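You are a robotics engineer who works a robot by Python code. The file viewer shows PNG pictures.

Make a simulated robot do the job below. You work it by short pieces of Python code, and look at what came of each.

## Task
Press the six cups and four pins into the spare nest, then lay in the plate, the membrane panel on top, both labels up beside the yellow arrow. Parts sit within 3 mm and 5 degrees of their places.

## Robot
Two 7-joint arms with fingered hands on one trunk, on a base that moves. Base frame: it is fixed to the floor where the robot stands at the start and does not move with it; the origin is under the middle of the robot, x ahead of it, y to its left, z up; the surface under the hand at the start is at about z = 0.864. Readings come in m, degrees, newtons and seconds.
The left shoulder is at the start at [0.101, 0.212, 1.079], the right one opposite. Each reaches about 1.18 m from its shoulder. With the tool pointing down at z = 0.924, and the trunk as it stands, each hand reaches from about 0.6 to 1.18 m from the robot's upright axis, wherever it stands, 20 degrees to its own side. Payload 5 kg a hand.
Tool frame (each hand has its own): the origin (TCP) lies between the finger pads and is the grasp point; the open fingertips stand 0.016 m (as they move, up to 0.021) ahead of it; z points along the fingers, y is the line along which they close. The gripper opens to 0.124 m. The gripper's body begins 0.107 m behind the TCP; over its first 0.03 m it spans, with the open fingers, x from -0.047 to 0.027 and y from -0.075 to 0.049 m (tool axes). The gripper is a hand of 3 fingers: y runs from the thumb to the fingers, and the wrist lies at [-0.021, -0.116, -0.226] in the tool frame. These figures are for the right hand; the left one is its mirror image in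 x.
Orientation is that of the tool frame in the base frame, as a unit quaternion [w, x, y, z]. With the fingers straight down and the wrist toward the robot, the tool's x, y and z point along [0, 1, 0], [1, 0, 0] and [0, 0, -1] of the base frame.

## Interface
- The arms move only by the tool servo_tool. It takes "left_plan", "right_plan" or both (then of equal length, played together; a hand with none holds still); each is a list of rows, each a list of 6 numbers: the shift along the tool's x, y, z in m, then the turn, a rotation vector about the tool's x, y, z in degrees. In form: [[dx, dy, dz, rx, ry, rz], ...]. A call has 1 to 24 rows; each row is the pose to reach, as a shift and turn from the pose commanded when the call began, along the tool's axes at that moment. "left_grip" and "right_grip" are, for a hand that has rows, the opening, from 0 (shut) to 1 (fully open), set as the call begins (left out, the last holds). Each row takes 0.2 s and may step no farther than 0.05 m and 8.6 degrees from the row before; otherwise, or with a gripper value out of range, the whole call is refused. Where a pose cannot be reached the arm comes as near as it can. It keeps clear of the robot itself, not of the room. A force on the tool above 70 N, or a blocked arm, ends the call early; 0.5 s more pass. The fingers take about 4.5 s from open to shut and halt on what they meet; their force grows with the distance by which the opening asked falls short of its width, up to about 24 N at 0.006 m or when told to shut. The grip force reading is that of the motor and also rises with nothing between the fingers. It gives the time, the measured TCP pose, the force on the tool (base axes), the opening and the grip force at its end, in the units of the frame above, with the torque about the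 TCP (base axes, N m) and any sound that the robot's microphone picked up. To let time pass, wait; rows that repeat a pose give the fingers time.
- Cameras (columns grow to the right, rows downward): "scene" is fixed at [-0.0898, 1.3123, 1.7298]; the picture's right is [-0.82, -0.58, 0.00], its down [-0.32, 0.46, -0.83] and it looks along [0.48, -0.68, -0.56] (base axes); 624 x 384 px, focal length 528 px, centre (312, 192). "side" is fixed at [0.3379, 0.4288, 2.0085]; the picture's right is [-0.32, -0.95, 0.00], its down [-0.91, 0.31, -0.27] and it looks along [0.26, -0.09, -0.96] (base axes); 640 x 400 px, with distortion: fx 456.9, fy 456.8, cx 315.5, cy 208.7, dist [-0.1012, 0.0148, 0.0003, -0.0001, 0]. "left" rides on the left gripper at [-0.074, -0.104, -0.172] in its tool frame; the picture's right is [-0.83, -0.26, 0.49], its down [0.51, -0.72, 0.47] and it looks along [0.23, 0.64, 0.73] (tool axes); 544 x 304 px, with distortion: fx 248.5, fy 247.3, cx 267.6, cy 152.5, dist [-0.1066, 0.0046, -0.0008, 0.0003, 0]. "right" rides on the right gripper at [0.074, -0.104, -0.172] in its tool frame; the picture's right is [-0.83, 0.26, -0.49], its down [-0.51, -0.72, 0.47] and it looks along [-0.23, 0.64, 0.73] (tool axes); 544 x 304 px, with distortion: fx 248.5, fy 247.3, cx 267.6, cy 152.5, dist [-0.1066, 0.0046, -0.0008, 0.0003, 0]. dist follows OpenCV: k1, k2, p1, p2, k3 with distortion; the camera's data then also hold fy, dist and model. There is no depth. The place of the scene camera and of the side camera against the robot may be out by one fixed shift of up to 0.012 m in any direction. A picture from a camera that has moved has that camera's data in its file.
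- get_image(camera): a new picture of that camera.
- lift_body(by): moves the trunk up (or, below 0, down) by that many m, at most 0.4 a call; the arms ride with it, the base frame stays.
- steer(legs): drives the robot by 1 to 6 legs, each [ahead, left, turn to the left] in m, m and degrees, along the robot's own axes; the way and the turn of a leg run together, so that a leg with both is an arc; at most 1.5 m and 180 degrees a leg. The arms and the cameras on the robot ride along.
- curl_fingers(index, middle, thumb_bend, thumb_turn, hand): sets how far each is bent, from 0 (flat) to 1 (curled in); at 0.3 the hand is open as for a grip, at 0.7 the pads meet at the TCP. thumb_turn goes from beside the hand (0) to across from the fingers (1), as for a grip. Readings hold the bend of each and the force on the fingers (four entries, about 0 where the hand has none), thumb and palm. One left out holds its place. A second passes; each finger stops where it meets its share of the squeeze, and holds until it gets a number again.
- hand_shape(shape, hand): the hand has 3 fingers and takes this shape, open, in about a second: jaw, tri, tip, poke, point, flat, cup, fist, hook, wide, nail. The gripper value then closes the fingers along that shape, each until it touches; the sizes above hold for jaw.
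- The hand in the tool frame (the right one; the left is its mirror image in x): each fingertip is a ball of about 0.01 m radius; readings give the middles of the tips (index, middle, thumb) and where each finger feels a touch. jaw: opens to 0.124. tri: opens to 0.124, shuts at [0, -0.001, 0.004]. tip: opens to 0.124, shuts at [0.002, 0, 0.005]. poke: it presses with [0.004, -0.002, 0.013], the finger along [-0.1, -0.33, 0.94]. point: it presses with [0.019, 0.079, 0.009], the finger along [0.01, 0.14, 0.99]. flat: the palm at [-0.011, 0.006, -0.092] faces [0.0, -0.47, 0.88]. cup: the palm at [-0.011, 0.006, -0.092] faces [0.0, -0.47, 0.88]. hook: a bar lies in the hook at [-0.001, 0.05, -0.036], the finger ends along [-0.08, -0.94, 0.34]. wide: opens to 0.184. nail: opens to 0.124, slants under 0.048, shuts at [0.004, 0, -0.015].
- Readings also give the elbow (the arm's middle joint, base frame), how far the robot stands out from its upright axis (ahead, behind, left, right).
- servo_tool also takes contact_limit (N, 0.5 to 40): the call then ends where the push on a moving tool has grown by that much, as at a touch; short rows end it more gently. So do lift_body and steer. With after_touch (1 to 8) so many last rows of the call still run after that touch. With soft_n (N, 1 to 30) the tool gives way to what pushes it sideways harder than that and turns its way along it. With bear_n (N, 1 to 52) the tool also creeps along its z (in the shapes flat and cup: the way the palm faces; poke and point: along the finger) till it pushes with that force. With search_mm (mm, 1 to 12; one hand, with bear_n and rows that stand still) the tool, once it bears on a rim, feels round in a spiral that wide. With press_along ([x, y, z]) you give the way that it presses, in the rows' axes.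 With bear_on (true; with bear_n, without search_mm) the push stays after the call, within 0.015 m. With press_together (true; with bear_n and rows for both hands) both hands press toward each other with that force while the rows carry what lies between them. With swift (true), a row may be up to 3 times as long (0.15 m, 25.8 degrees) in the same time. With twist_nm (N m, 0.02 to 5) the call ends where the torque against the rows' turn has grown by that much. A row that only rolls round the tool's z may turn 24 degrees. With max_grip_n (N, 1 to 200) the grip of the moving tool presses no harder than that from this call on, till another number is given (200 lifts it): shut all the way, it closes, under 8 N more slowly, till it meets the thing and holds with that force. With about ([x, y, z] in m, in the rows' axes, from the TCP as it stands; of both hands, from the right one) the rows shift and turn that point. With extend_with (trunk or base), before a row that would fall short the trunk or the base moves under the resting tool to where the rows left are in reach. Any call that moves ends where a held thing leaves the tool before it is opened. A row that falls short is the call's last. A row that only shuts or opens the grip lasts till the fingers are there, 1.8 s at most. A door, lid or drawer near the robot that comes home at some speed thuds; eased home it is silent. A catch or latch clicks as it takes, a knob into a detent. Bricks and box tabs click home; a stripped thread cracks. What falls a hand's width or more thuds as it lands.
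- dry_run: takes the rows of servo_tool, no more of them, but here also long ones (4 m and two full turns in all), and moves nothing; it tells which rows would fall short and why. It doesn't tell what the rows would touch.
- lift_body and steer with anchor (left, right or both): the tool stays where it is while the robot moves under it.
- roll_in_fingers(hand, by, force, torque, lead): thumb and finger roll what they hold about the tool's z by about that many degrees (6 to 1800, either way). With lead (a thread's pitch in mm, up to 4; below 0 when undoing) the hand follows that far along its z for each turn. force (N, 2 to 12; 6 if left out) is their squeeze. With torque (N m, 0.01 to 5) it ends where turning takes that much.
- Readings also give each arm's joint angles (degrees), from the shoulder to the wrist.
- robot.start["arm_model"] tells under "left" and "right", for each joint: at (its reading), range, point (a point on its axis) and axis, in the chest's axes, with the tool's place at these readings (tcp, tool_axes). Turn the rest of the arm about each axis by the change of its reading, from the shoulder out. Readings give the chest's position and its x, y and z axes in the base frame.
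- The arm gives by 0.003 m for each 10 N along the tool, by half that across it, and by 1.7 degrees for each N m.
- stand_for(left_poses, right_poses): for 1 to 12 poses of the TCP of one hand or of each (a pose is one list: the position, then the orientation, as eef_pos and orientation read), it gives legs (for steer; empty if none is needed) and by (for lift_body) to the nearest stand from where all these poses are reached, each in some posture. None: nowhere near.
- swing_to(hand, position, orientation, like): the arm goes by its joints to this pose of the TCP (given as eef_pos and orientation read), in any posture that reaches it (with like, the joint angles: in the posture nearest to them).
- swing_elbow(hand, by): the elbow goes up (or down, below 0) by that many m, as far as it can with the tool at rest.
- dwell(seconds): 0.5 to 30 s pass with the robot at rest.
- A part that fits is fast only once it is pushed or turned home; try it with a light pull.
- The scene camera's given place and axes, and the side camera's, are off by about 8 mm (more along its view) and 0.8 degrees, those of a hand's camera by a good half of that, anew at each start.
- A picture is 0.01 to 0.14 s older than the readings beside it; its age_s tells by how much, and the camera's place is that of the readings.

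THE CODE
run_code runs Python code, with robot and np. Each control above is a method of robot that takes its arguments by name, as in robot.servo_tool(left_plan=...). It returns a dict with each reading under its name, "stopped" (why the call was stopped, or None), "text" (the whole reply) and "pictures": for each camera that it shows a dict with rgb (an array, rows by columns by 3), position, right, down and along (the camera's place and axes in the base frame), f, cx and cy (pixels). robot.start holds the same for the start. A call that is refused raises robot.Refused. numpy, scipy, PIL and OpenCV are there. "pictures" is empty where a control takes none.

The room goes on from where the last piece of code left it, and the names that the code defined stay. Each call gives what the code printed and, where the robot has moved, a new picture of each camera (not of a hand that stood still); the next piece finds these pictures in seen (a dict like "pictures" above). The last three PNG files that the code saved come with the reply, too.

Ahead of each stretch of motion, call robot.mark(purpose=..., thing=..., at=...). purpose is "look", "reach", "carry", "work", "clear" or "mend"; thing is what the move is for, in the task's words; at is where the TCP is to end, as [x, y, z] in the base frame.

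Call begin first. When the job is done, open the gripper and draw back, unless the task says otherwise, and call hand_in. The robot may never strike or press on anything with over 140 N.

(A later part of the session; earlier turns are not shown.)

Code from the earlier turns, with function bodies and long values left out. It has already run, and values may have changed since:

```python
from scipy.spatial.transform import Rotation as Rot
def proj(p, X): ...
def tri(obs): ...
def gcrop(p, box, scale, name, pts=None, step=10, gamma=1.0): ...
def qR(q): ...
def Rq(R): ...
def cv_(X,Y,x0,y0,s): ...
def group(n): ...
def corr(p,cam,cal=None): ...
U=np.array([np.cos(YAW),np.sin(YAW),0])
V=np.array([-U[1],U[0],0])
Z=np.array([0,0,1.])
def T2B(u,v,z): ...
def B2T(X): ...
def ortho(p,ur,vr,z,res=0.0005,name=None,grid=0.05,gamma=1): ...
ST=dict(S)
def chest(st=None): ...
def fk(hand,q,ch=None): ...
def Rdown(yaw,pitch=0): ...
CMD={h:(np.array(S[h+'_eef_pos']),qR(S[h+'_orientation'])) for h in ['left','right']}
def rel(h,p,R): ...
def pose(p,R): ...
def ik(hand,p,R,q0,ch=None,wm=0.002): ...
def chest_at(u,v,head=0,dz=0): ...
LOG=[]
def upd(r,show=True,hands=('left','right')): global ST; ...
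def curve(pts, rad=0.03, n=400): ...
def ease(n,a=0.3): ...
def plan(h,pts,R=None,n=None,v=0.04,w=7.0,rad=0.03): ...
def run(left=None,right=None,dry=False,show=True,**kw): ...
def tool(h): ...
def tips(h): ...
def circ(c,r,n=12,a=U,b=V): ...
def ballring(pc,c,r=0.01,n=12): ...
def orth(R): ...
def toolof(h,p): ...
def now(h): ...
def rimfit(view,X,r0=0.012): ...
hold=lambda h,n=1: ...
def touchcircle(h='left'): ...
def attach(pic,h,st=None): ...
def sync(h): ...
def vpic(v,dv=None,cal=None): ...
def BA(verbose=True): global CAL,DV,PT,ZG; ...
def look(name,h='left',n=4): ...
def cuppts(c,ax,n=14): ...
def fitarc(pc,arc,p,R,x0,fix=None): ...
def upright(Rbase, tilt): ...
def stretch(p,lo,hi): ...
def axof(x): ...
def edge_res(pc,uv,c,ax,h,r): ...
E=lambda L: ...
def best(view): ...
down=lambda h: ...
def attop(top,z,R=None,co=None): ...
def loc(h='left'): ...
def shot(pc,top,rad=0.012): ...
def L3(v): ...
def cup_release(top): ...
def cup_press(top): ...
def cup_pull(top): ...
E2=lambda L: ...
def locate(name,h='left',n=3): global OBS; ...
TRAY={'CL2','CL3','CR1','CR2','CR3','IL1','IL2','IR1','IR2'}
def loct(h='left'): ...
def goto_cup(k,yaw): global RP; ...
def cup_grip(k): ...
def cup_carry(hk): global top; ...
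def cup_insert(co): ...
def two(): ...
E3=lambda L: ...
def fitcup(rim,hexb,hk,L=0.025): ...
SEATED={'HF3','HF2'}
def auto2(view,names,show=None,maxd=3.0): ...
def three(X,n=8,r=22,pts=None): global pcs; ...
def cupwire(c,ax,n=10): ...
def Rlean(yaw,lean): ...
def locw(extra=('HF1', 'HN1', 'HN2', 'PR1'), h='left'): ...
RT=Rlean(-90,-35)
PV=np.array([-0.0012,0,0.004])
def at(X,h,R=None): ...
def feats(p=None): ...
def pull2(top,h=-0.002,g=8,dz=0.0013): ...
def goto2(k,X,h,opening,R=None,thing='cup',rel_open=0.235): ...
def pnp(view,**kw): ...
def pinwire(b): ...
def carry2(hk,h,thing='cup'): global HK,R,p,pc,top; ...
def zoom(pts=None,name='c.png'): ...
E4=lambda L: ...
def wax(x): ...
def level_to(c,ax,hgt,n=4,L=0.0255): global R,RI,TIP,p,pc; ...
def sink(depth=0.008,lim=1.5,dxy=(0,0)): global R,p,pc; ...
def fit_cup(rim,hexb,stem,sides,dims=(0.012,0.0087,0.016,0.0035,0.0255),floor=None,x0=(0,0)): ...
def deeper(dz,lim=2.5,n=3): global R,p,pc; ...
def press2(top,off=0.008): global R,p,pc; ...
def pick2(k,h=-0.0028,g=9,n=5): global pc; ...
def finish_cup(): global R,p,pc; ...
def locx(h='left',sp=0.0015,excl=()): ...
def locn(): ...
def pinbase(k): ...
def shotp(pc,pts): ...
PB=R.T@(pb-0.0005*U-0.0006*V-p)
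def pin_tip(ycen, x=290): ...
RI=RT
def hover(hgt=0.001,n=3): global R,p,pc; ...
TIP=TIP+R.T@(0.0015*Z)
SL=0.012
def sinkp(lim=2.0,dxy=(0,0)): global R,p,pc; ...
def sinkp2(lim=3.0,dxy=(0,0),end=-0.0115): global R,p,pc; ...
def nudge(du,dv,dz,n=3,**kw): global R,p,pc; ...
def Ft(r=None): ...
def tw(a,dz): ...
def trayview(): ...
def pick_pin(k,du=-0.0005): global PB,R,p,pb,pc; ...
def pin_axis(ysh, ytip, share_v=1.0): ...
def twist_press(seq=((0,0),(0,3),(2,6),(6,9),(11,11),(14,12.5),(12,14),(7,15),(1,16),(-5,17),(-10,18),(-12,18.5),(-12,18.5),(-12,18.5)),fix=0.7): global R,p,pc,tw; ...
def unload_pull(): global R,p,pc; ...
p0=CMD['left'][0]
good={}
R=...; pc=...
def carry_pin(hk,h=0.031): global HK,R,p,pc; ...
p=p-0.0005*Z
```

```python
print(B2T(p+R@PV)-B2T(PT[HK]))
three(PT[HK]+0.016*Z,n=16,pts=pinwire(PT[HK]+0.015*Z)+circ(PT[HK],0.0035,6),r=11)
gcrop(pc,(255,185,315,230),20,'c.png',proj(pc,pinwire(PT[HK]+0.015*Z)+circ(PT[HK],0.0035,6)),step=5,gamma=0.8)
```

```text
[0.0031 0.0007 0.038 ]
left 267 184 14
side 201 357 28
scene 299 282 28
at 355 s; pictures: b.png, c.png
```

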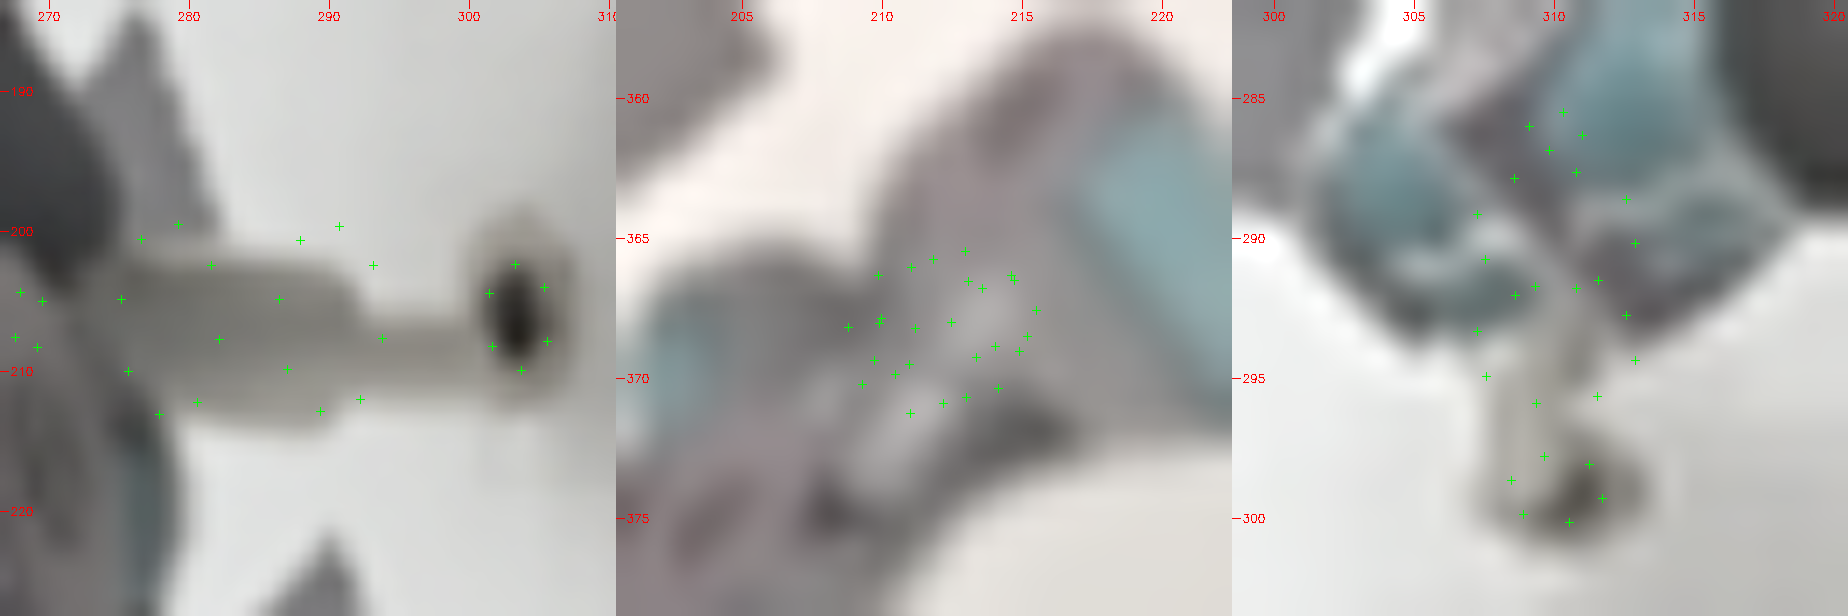

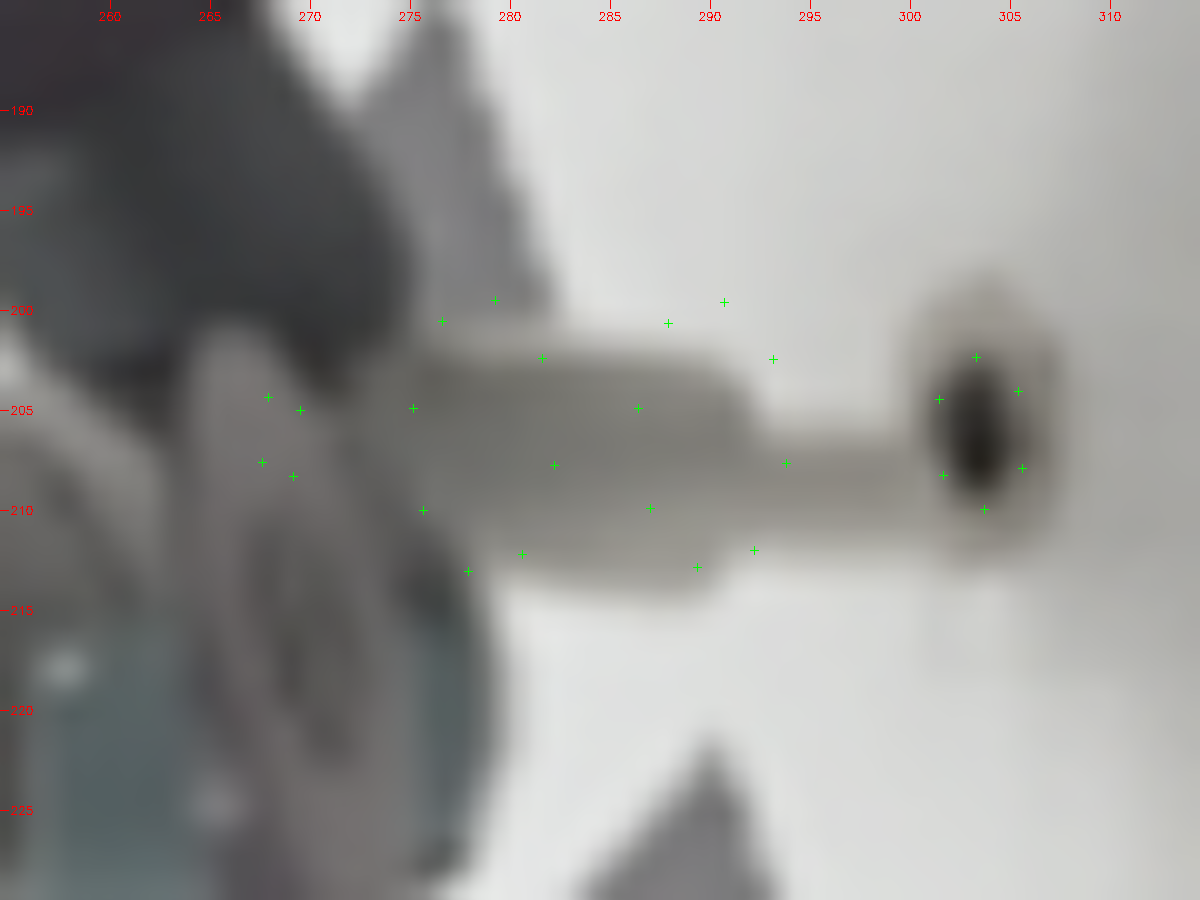

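```python
c=PT[HK]+0.0013*U-0.0006*V+0.0378*Z; t=PT[HK]+0.0023*U+0.0029*V+0.004*Z
level_to(c,(t-c)/np.linalg.norm(t-c),0.0015,n=3,L=np.linalg.norm(t-c))
print(ST['left_finger forces'],ST['left_touch'])
def look3(hh):
    three(PT[HK]+0.016*Z,n=12,pts=pinwire(PT[HK]+hh*Z)+circ(PT[HK],0.0035,6),r=11)
    gcrop(pc,(255,185,315,230),20,'c.png',proj(pc,pinwire(PT[HK]+hh*Z)+circ(PT[HK],0.0035,6)),step=5,gamma=0.8)
look3(0.0135)
```

```text
t 355.9 stopped None
  left T [-0.1744  0.0892  0.9551] err mm [ 1.  -1.7  0.7] rot [-0.08  0.16 -0.11] F [0.0, -0.1, -0.3] w 0.0012 g 9.9
   left_touch : [[-0.0053, 0.0044, 0.0061], None, [-0.004, -0.0023, 0.0057]]
   left joints allow a turn about the tool's z of : [120.0, -110.0]
left159 1 pts; shift mm [ 0.42  0.84 -0.57] turn [0.02 0.   0.02] cost 0.3
   [('PN1', array([-0. , -0.1]))]
tip - hole [ 0.001  -0.0013  0.0016]
[8.0, 0.0, 0.1, 0.1, 8.2, 0.0] [[-0.0053, 0.0044, 0.0061], None, [-0.004, -0.0023, 0.0057]]
left 265 187 14
side 201 357 28
scene 299 282 28
at 356 s; pictures: scene, left, side, b.png, c.png
```

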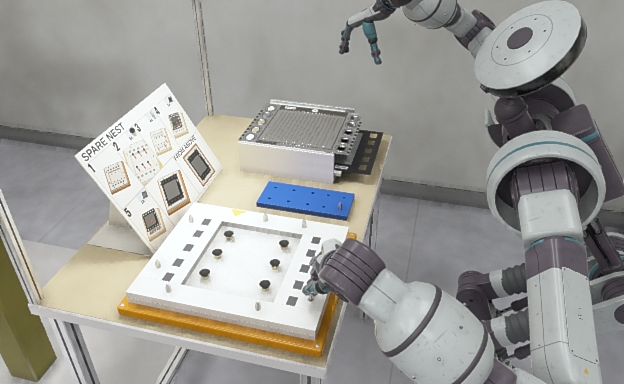

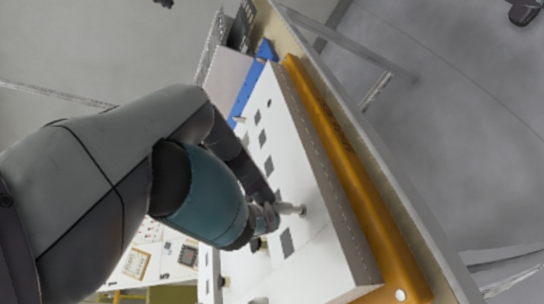

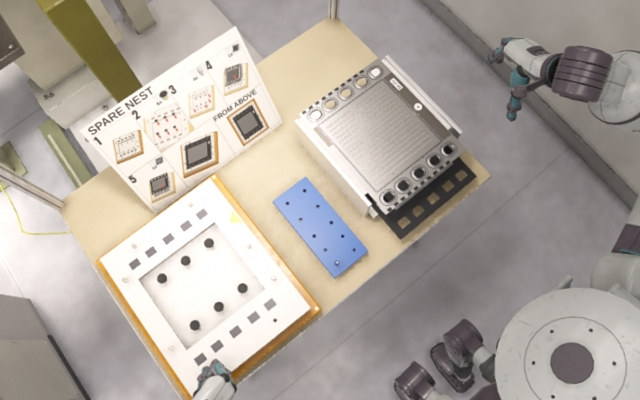

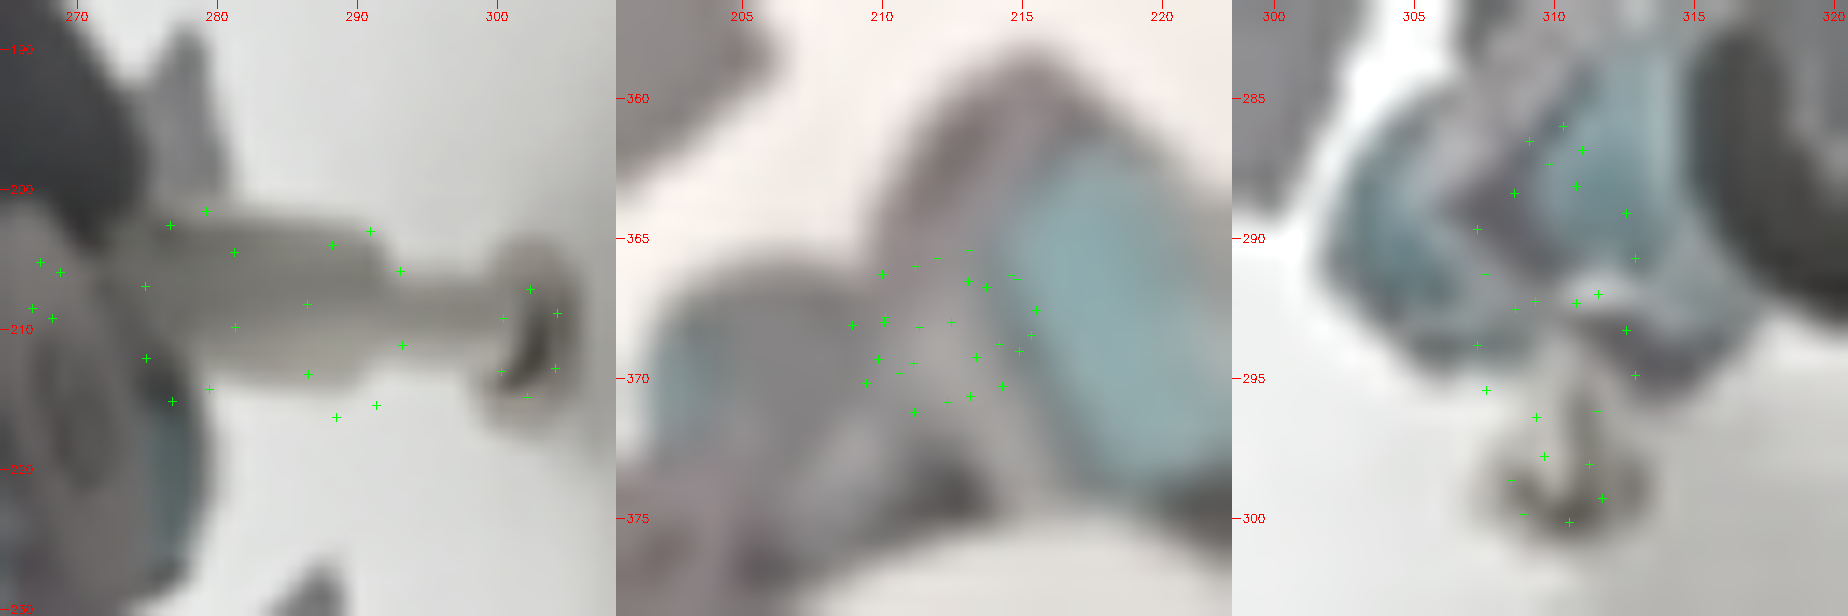

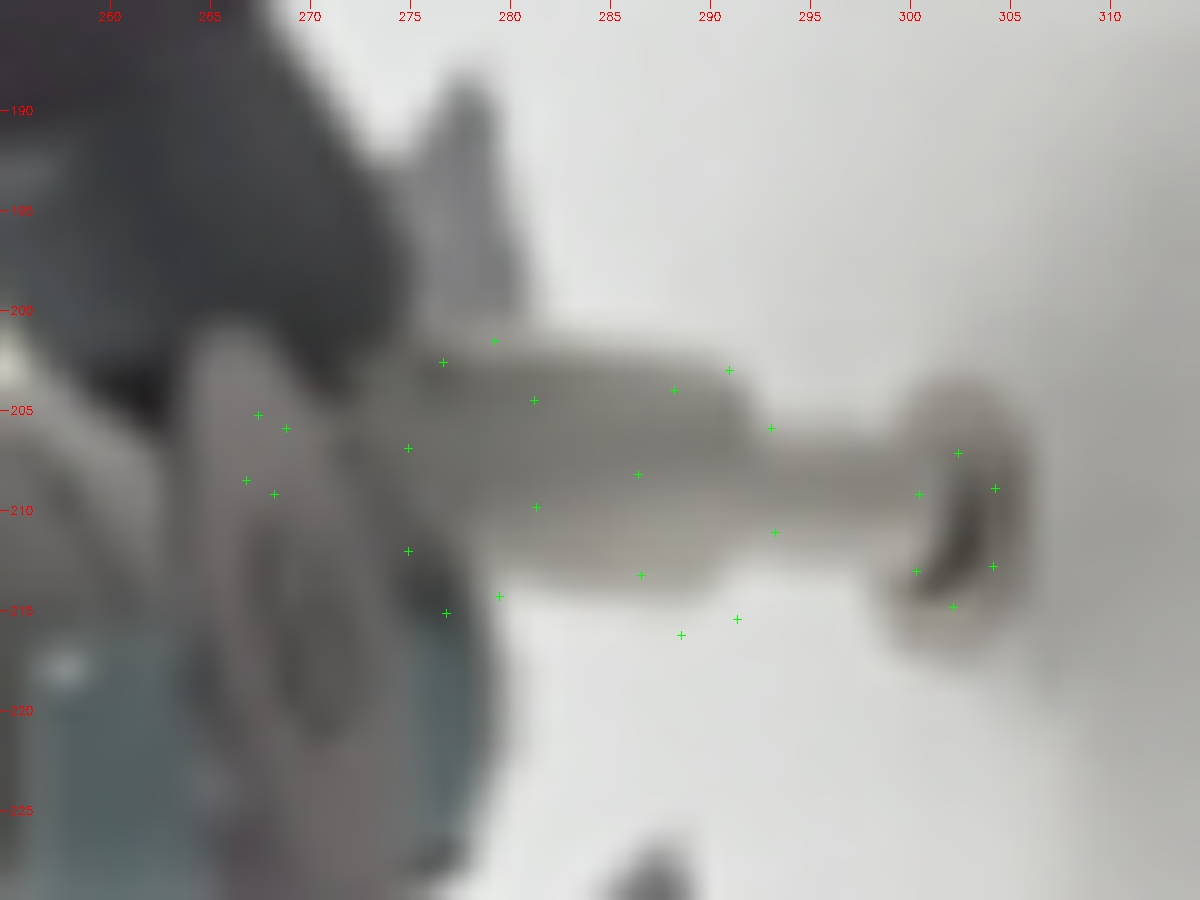

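```python
p1=p-0.0004*U+0.0012*V
r=run([(p1-z*0.001*Z,RI) for z in (0.3,1.2,2.4,3.6,5,6.5,8)],contact_limit=2.0)
p,R,pc=locn(); CMD['left']=(p,RI); print('tip - hole',B2T(p+R@TIP)-B2T(PT[HK]),ST['left_finger forces'],ST['left_touch'])
look3(0.008)
```

```text
t 357.4 stopped stopped in row 5 (left hand): the force on the tool changed by as much as was asked; the commanded pose now lies on the row's line, as far along as the tool got
  left T [-0.175   0.0914  0.9531] err mm [-0.9  0.1  6.6] rot [-0.08  0.16 -0.11] F [0.9, 0.5, 1.8] w 0.0012 g 9.9
   left_touch : [[-0.0052, 0.0042, 0.0058], None, [-0.0035, -0.0014, 0.007]]
   left joints allow a turn about the tool's z of : [120.0, -110.0]
   stopped in row 5 (left hand) : the force on the tool changed by as much as was asked; the commanded pose now lies on the row's line, as far along as the tool got
left160 1 pts; shift mm [-0.1   0.15 -0.45] turn [ 0.01  0.01 -0.  ] cost 0.1
   [('PN1', array([ 0. , -0.1]))]
tip - hole [-0.0003  0.0005 -0.0003] [7.9, 0.1, 0.0, 0.1, 8.8, 0.0] [[-0.0052, 0.0042, 0.0058], None, [-0.0035, -0.0014, 0.007]]
left 262 186 14
side 201 357 28
scene 299 282 28
at 357 s; pictures: scene, side, b.png, c.png
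```

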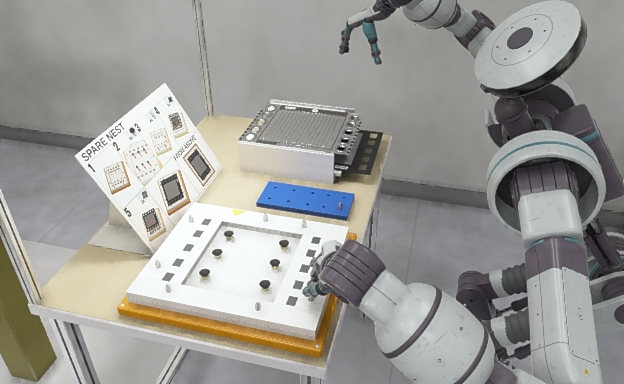

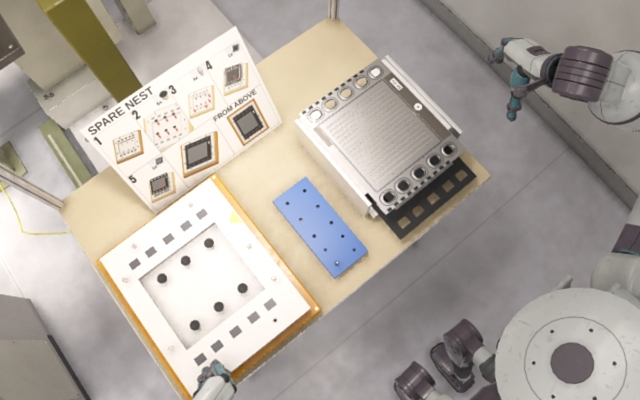

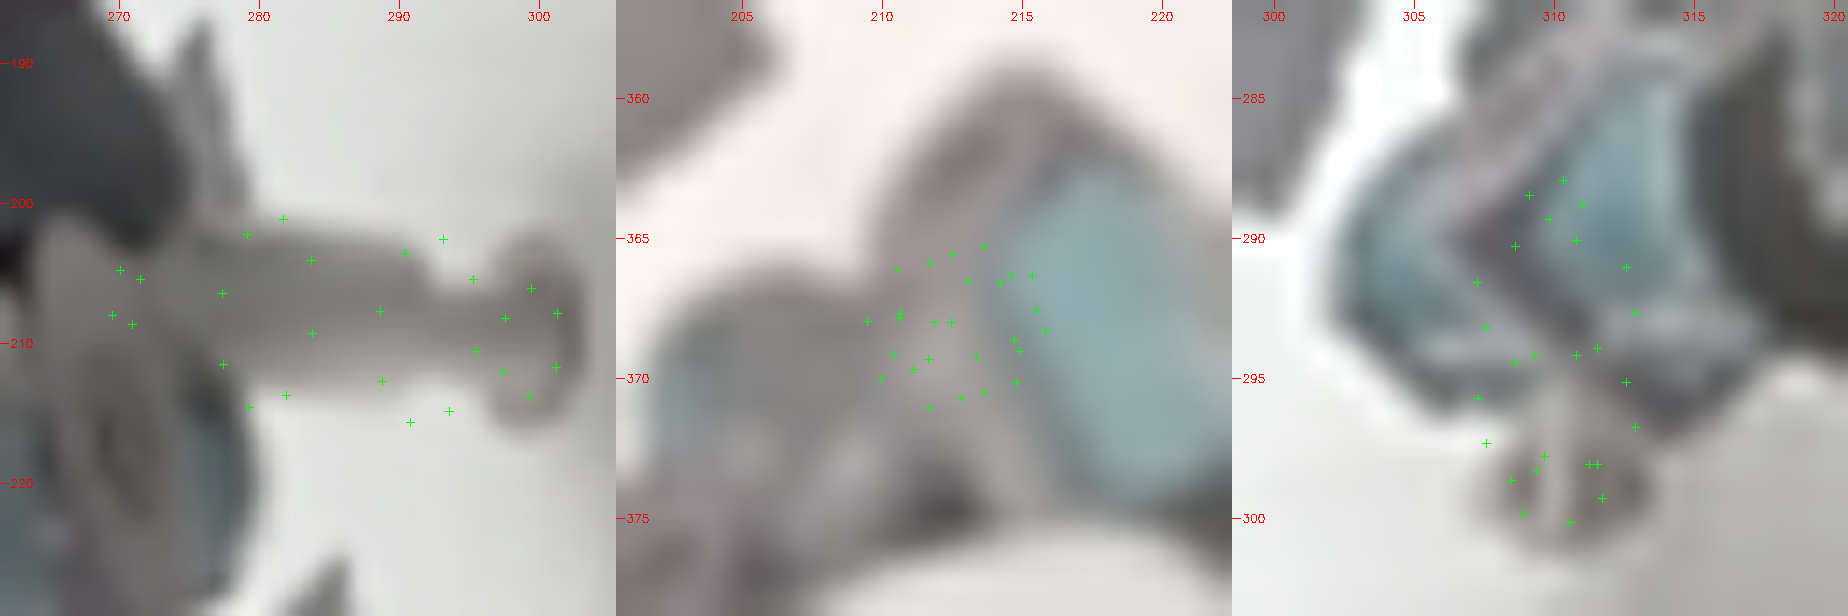

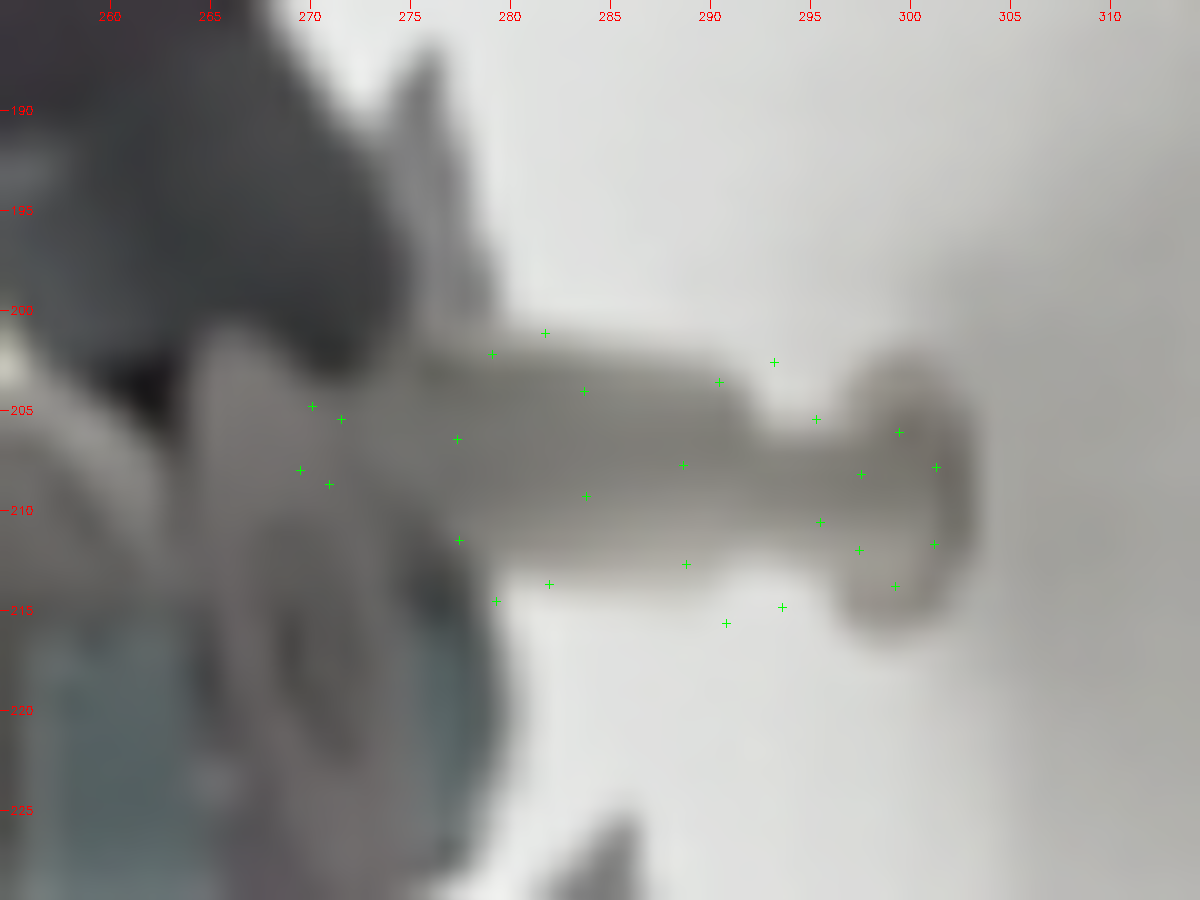

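```python
p1=p+0.0008*U-0.0004*V
r=run([(p1-z*0.001*Z,RI) for z in (-1.5,-0.5,0.6,1.8,3.2,4.6,6)],contact_limit=2.0)
p,R,pc=locn(); CMD['left']=(p,RI); print('tip - hole',B2T(p+R@TIP)-B2T(PT[HK]),ST['left_finger forces'],ST['left_touch'])
look3(0.008)
```

```text
t 358.6 stopped stopped in row 4 (left hand): the force on the tool changed by as much as was asked; the commanded pose now lies on the row's line, as far along as the tool got
  left T [-0.1734  0.092   0.9544] err mm [0.5 1.  7.7] rot [-0.08  0.16 -0.11] F [0.2, 0.3, 0.8] w 0.0012 g 9.4
   left_touch : [[-0.0058, 0.0041, 0.0048], None, [-0.0063, -0.0018, 0.0061]]
   left joints allow a turn about the tool's z of : [120.0, -110.0]
   stopped in row 4 (left hand) : the force on the tool changed by as much as was asked; the commanded pose now lies on the row's line, as far along as the tool got
left161 1 pts; shift mm [ 0.06  0.4  -0.55] turn [0.02 0.01 0.01] cost 0.1
   [('PN1', array([ 0. , -0.1]))]
tip - hole [0.0016 0.0012 0.0009] [7.2, 0.1, 0.1, 0.0, 7.3, 0.0] [[-0.0058, 0.0041, 0.0048], None, [-0.0063, -0.0018, 0.0061]]
left 264 184 14
side 201 357 28
scene 299 282 28
at 359 s; pictures: scene, side, b.png, c.png
```

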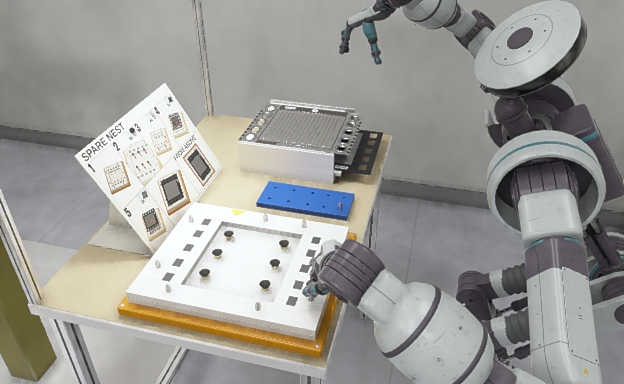

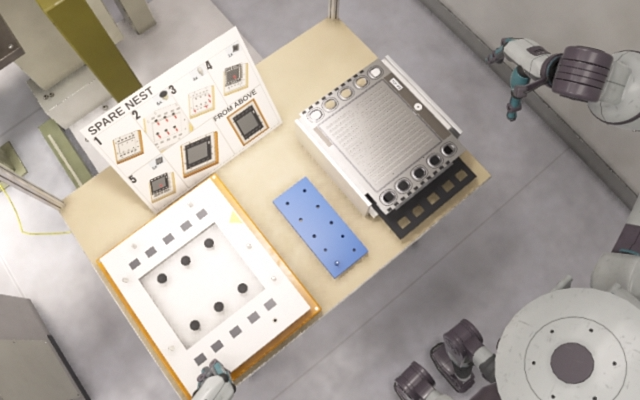

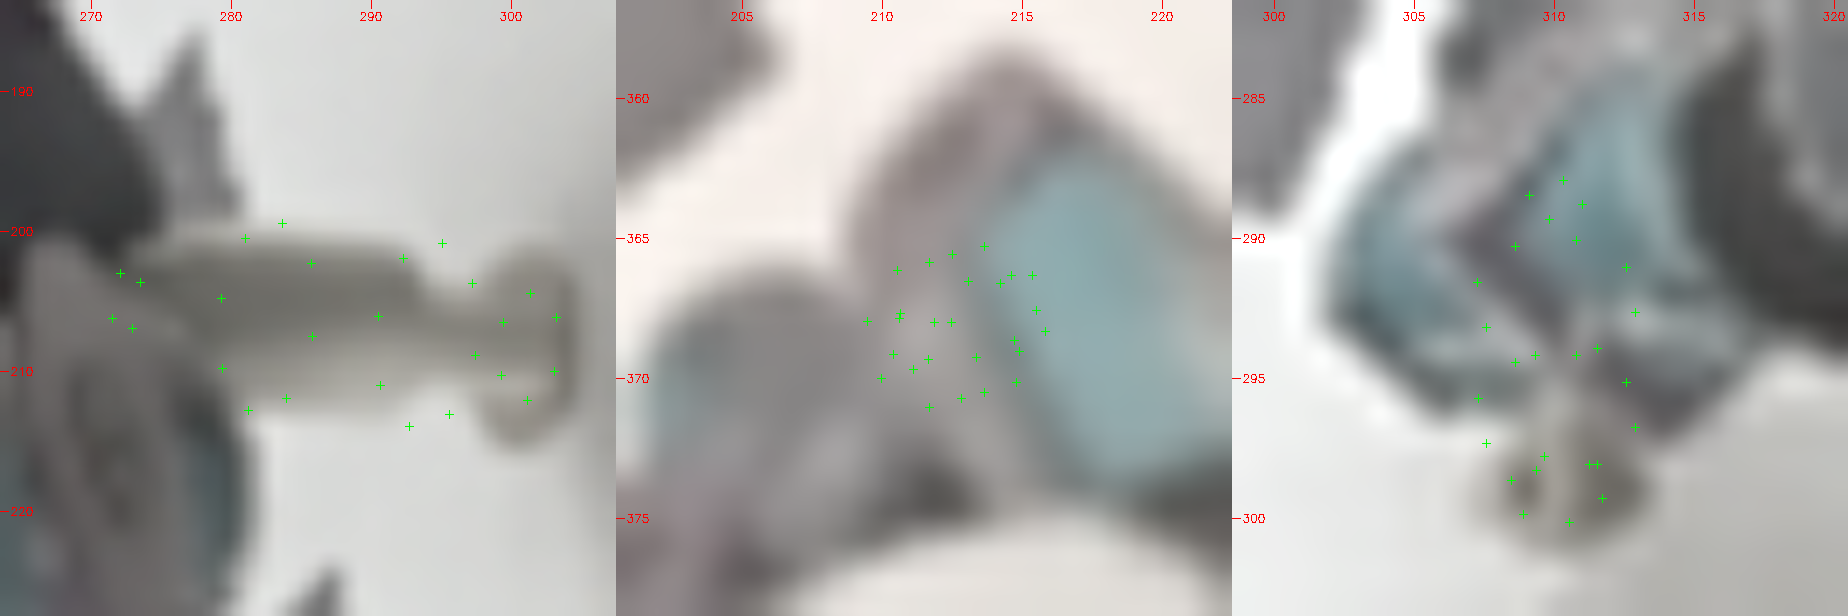

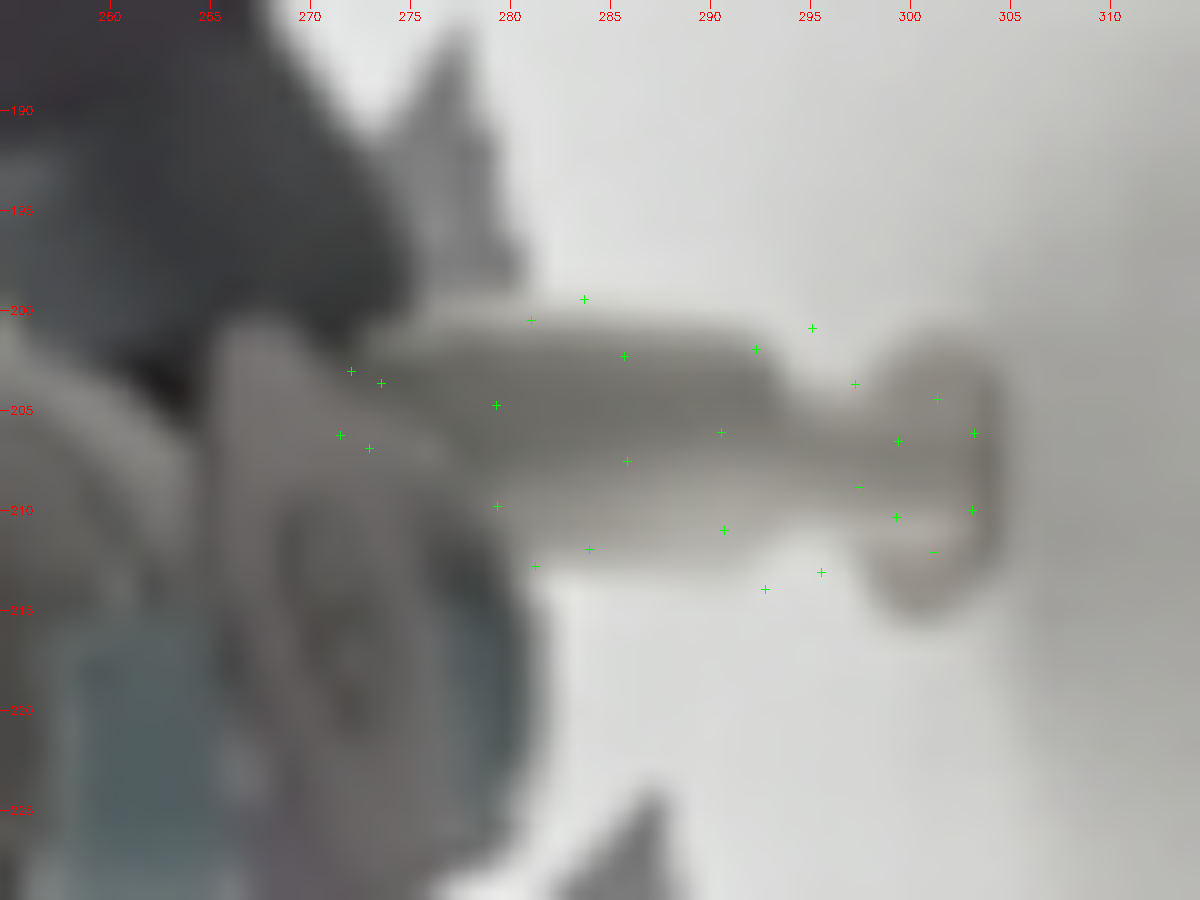

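```python
p0=p-0.0008*U-0.0007*V; axp=PT[HK].copy(); R0=RI
def tw(a,dz):
    Q=Rot.from_rotvec([0,0,np.radians(a)]).as_matrix(); return (axp+Q@(p0-axp)-dz*Z,Q@R0)
robot.mark(purpose='work',thing='pin',at=L3(p0-0.004*Z))
r=run([tw(a,z*0.001) for a,z in((0,0.5),(2,1.5),(5,2.5),(8,3.5),(10,4.2),(10,4.2),(10,4.2))])
RI=CMD['left'][1]
p,R,pc=locn(); print('tip - hole',B2T(p+R@TIP)-B2T(PT[HK]),Ft(),ST['left_finger forces'],ST['left_touch'])
look3(0.008)
```

```text
t 360.1 stopped None
  left T [-0.1745  0.089   0.9523] err mm [ 0.9 -2.7  2.7] rot [-0.26 -0.06 -0.3 ] F [0.7, -0.4, 8.5] w 0.0018 g 9.4
   left_mean force : [1.63, 0.03, 8.43]
   left_touch : [[-0.0053, 0.0043, 0.0049], None, [-0.0046, -0.0026, 0.0055]]
   right_mean force : [0.08, -0.22, 0.1]
   left joints allow a turn about the tool's z of : [140.0, -90.0]
left162 3 pts; shift mm [-0.14  0.45 -0.68] turn [0.02 0.01 0.01] cost 0.2
   [('PN1', array([ 0.1, -0. ])), ('SN1', array([-0.1, -0.2])), ('SN2', array([ 0.1, -0.2]))]
tip - hole [ 0.0007 -0.0019 -0.0013] [ 1.5 -0.5  8.4] [10.7, 0.1, 0.0, 0.0, 8.8, 0.1] [[-0.0053, 0.0043, 0.0049], None, [-0.0046, -0.0026, 0.0055]]
left 262 188 14
side 201 357 28
scene 299 282 28
at 360 s; pictures: scene, left, side, b.png, c.png
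```

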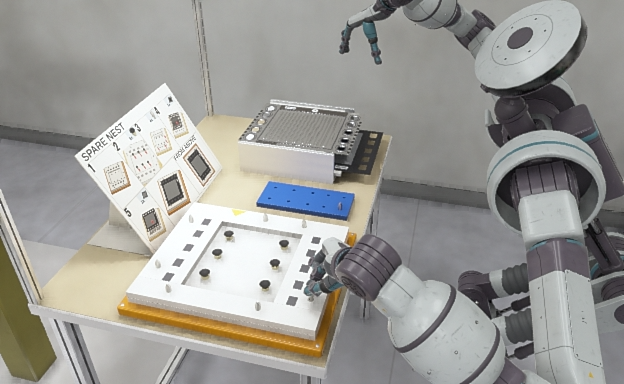

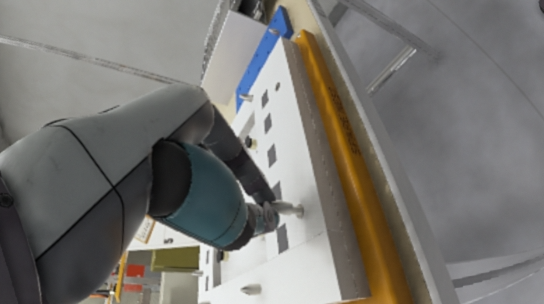

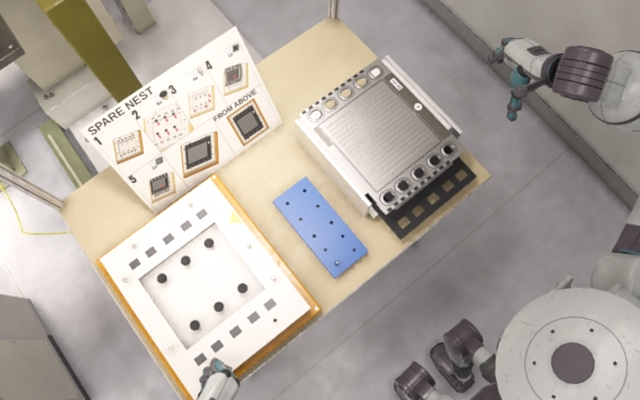

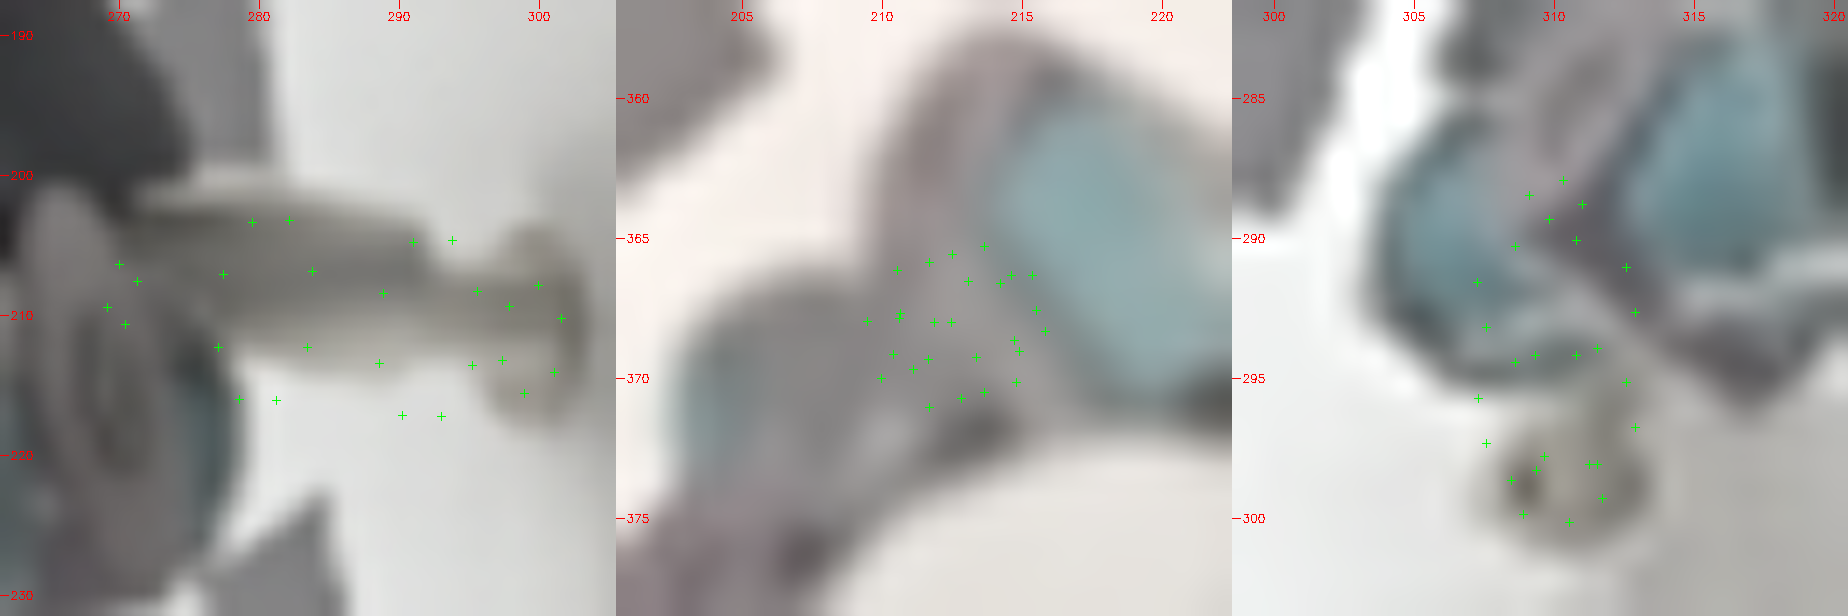

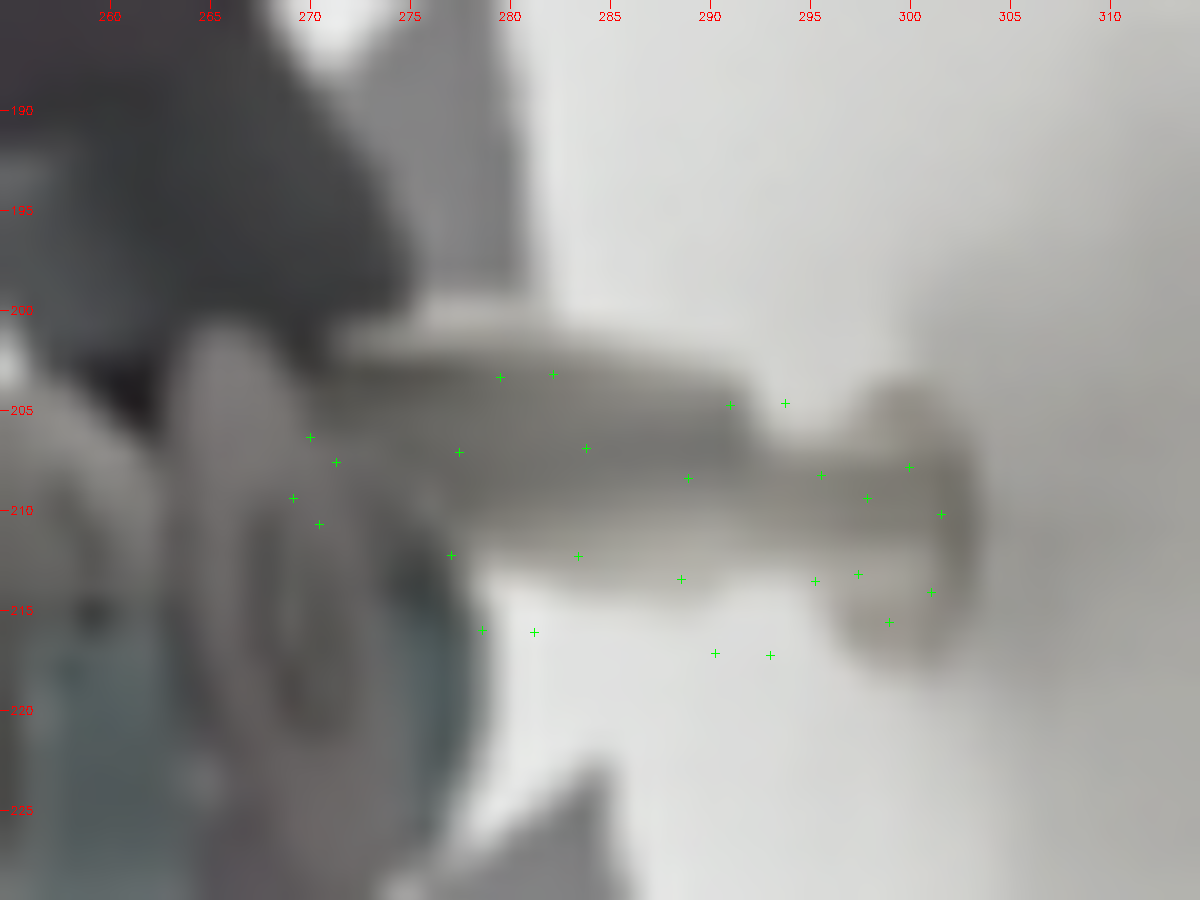

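```python
robot.mark(purpose='mend',thing='pin',at=L3(p))
p1=CMD['left'][0]
r=run([(p1+0.003*Z,RI),(p1+0.0045*Z+0.0004*U+0.0006*V,RI),(p1+0.0048*Z+0.001*U+0.001*V,RI)])
p,R,pc=locn(); CMD['left']=(p,RI); print('tip - hole',B2T(p+R@TIP)-B2T(PT[HK]),Ft(),ST['left_finger forces'],ST['left_touch'],ST['left_fingertips'])
look3(0.013)
```

```text
t 361.2 stopped stopped in row 3 (left hand): the held thing left the tool; the commanded pose is now the measured one
  left T [-0.1735  0.0912  0.9542] err mm [ 0.5 -1.6 -0.2] rot [-0.19  0.11 -0.29] F [-0.3, 0.1, -0.9] w 0.0012 g 9.8
   left joints allow a turn about the tool's z of : [140.0, -90.0]
   stopped in row 3 (left hand) : the held thing left the tool; the commanded pose is now the measured one
left163 3 pts; shift mm [ 0.07  0.22 -0.32] turn [0.01 0.   0.  ] cost 0.0
   [('PN1', array([-0. , -0.1])), ('SN1', array([ 0., -0.])), ('SN2', array([ 0., -0.]))]
tip - hole [0.0017 0.0001 0.001 ] [-0.2  0.2 -0.9] [0.0, 0.0, 0.0, 0.0, 0.1, 0.0] [[-0.0053, 0.0043, 0.0049], None, [-0.0046, -0.0026, 0.0055]] [[-0.004, 0.0079, 0.004], [0.0126, -0.0034, -0.0707], [0.0003, -0.0073, 0.0029]]
left 264 185 14
side 201 357 28
scene 299 282 28
at 363 s; pictures: scene, side, b.png, c.png
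```

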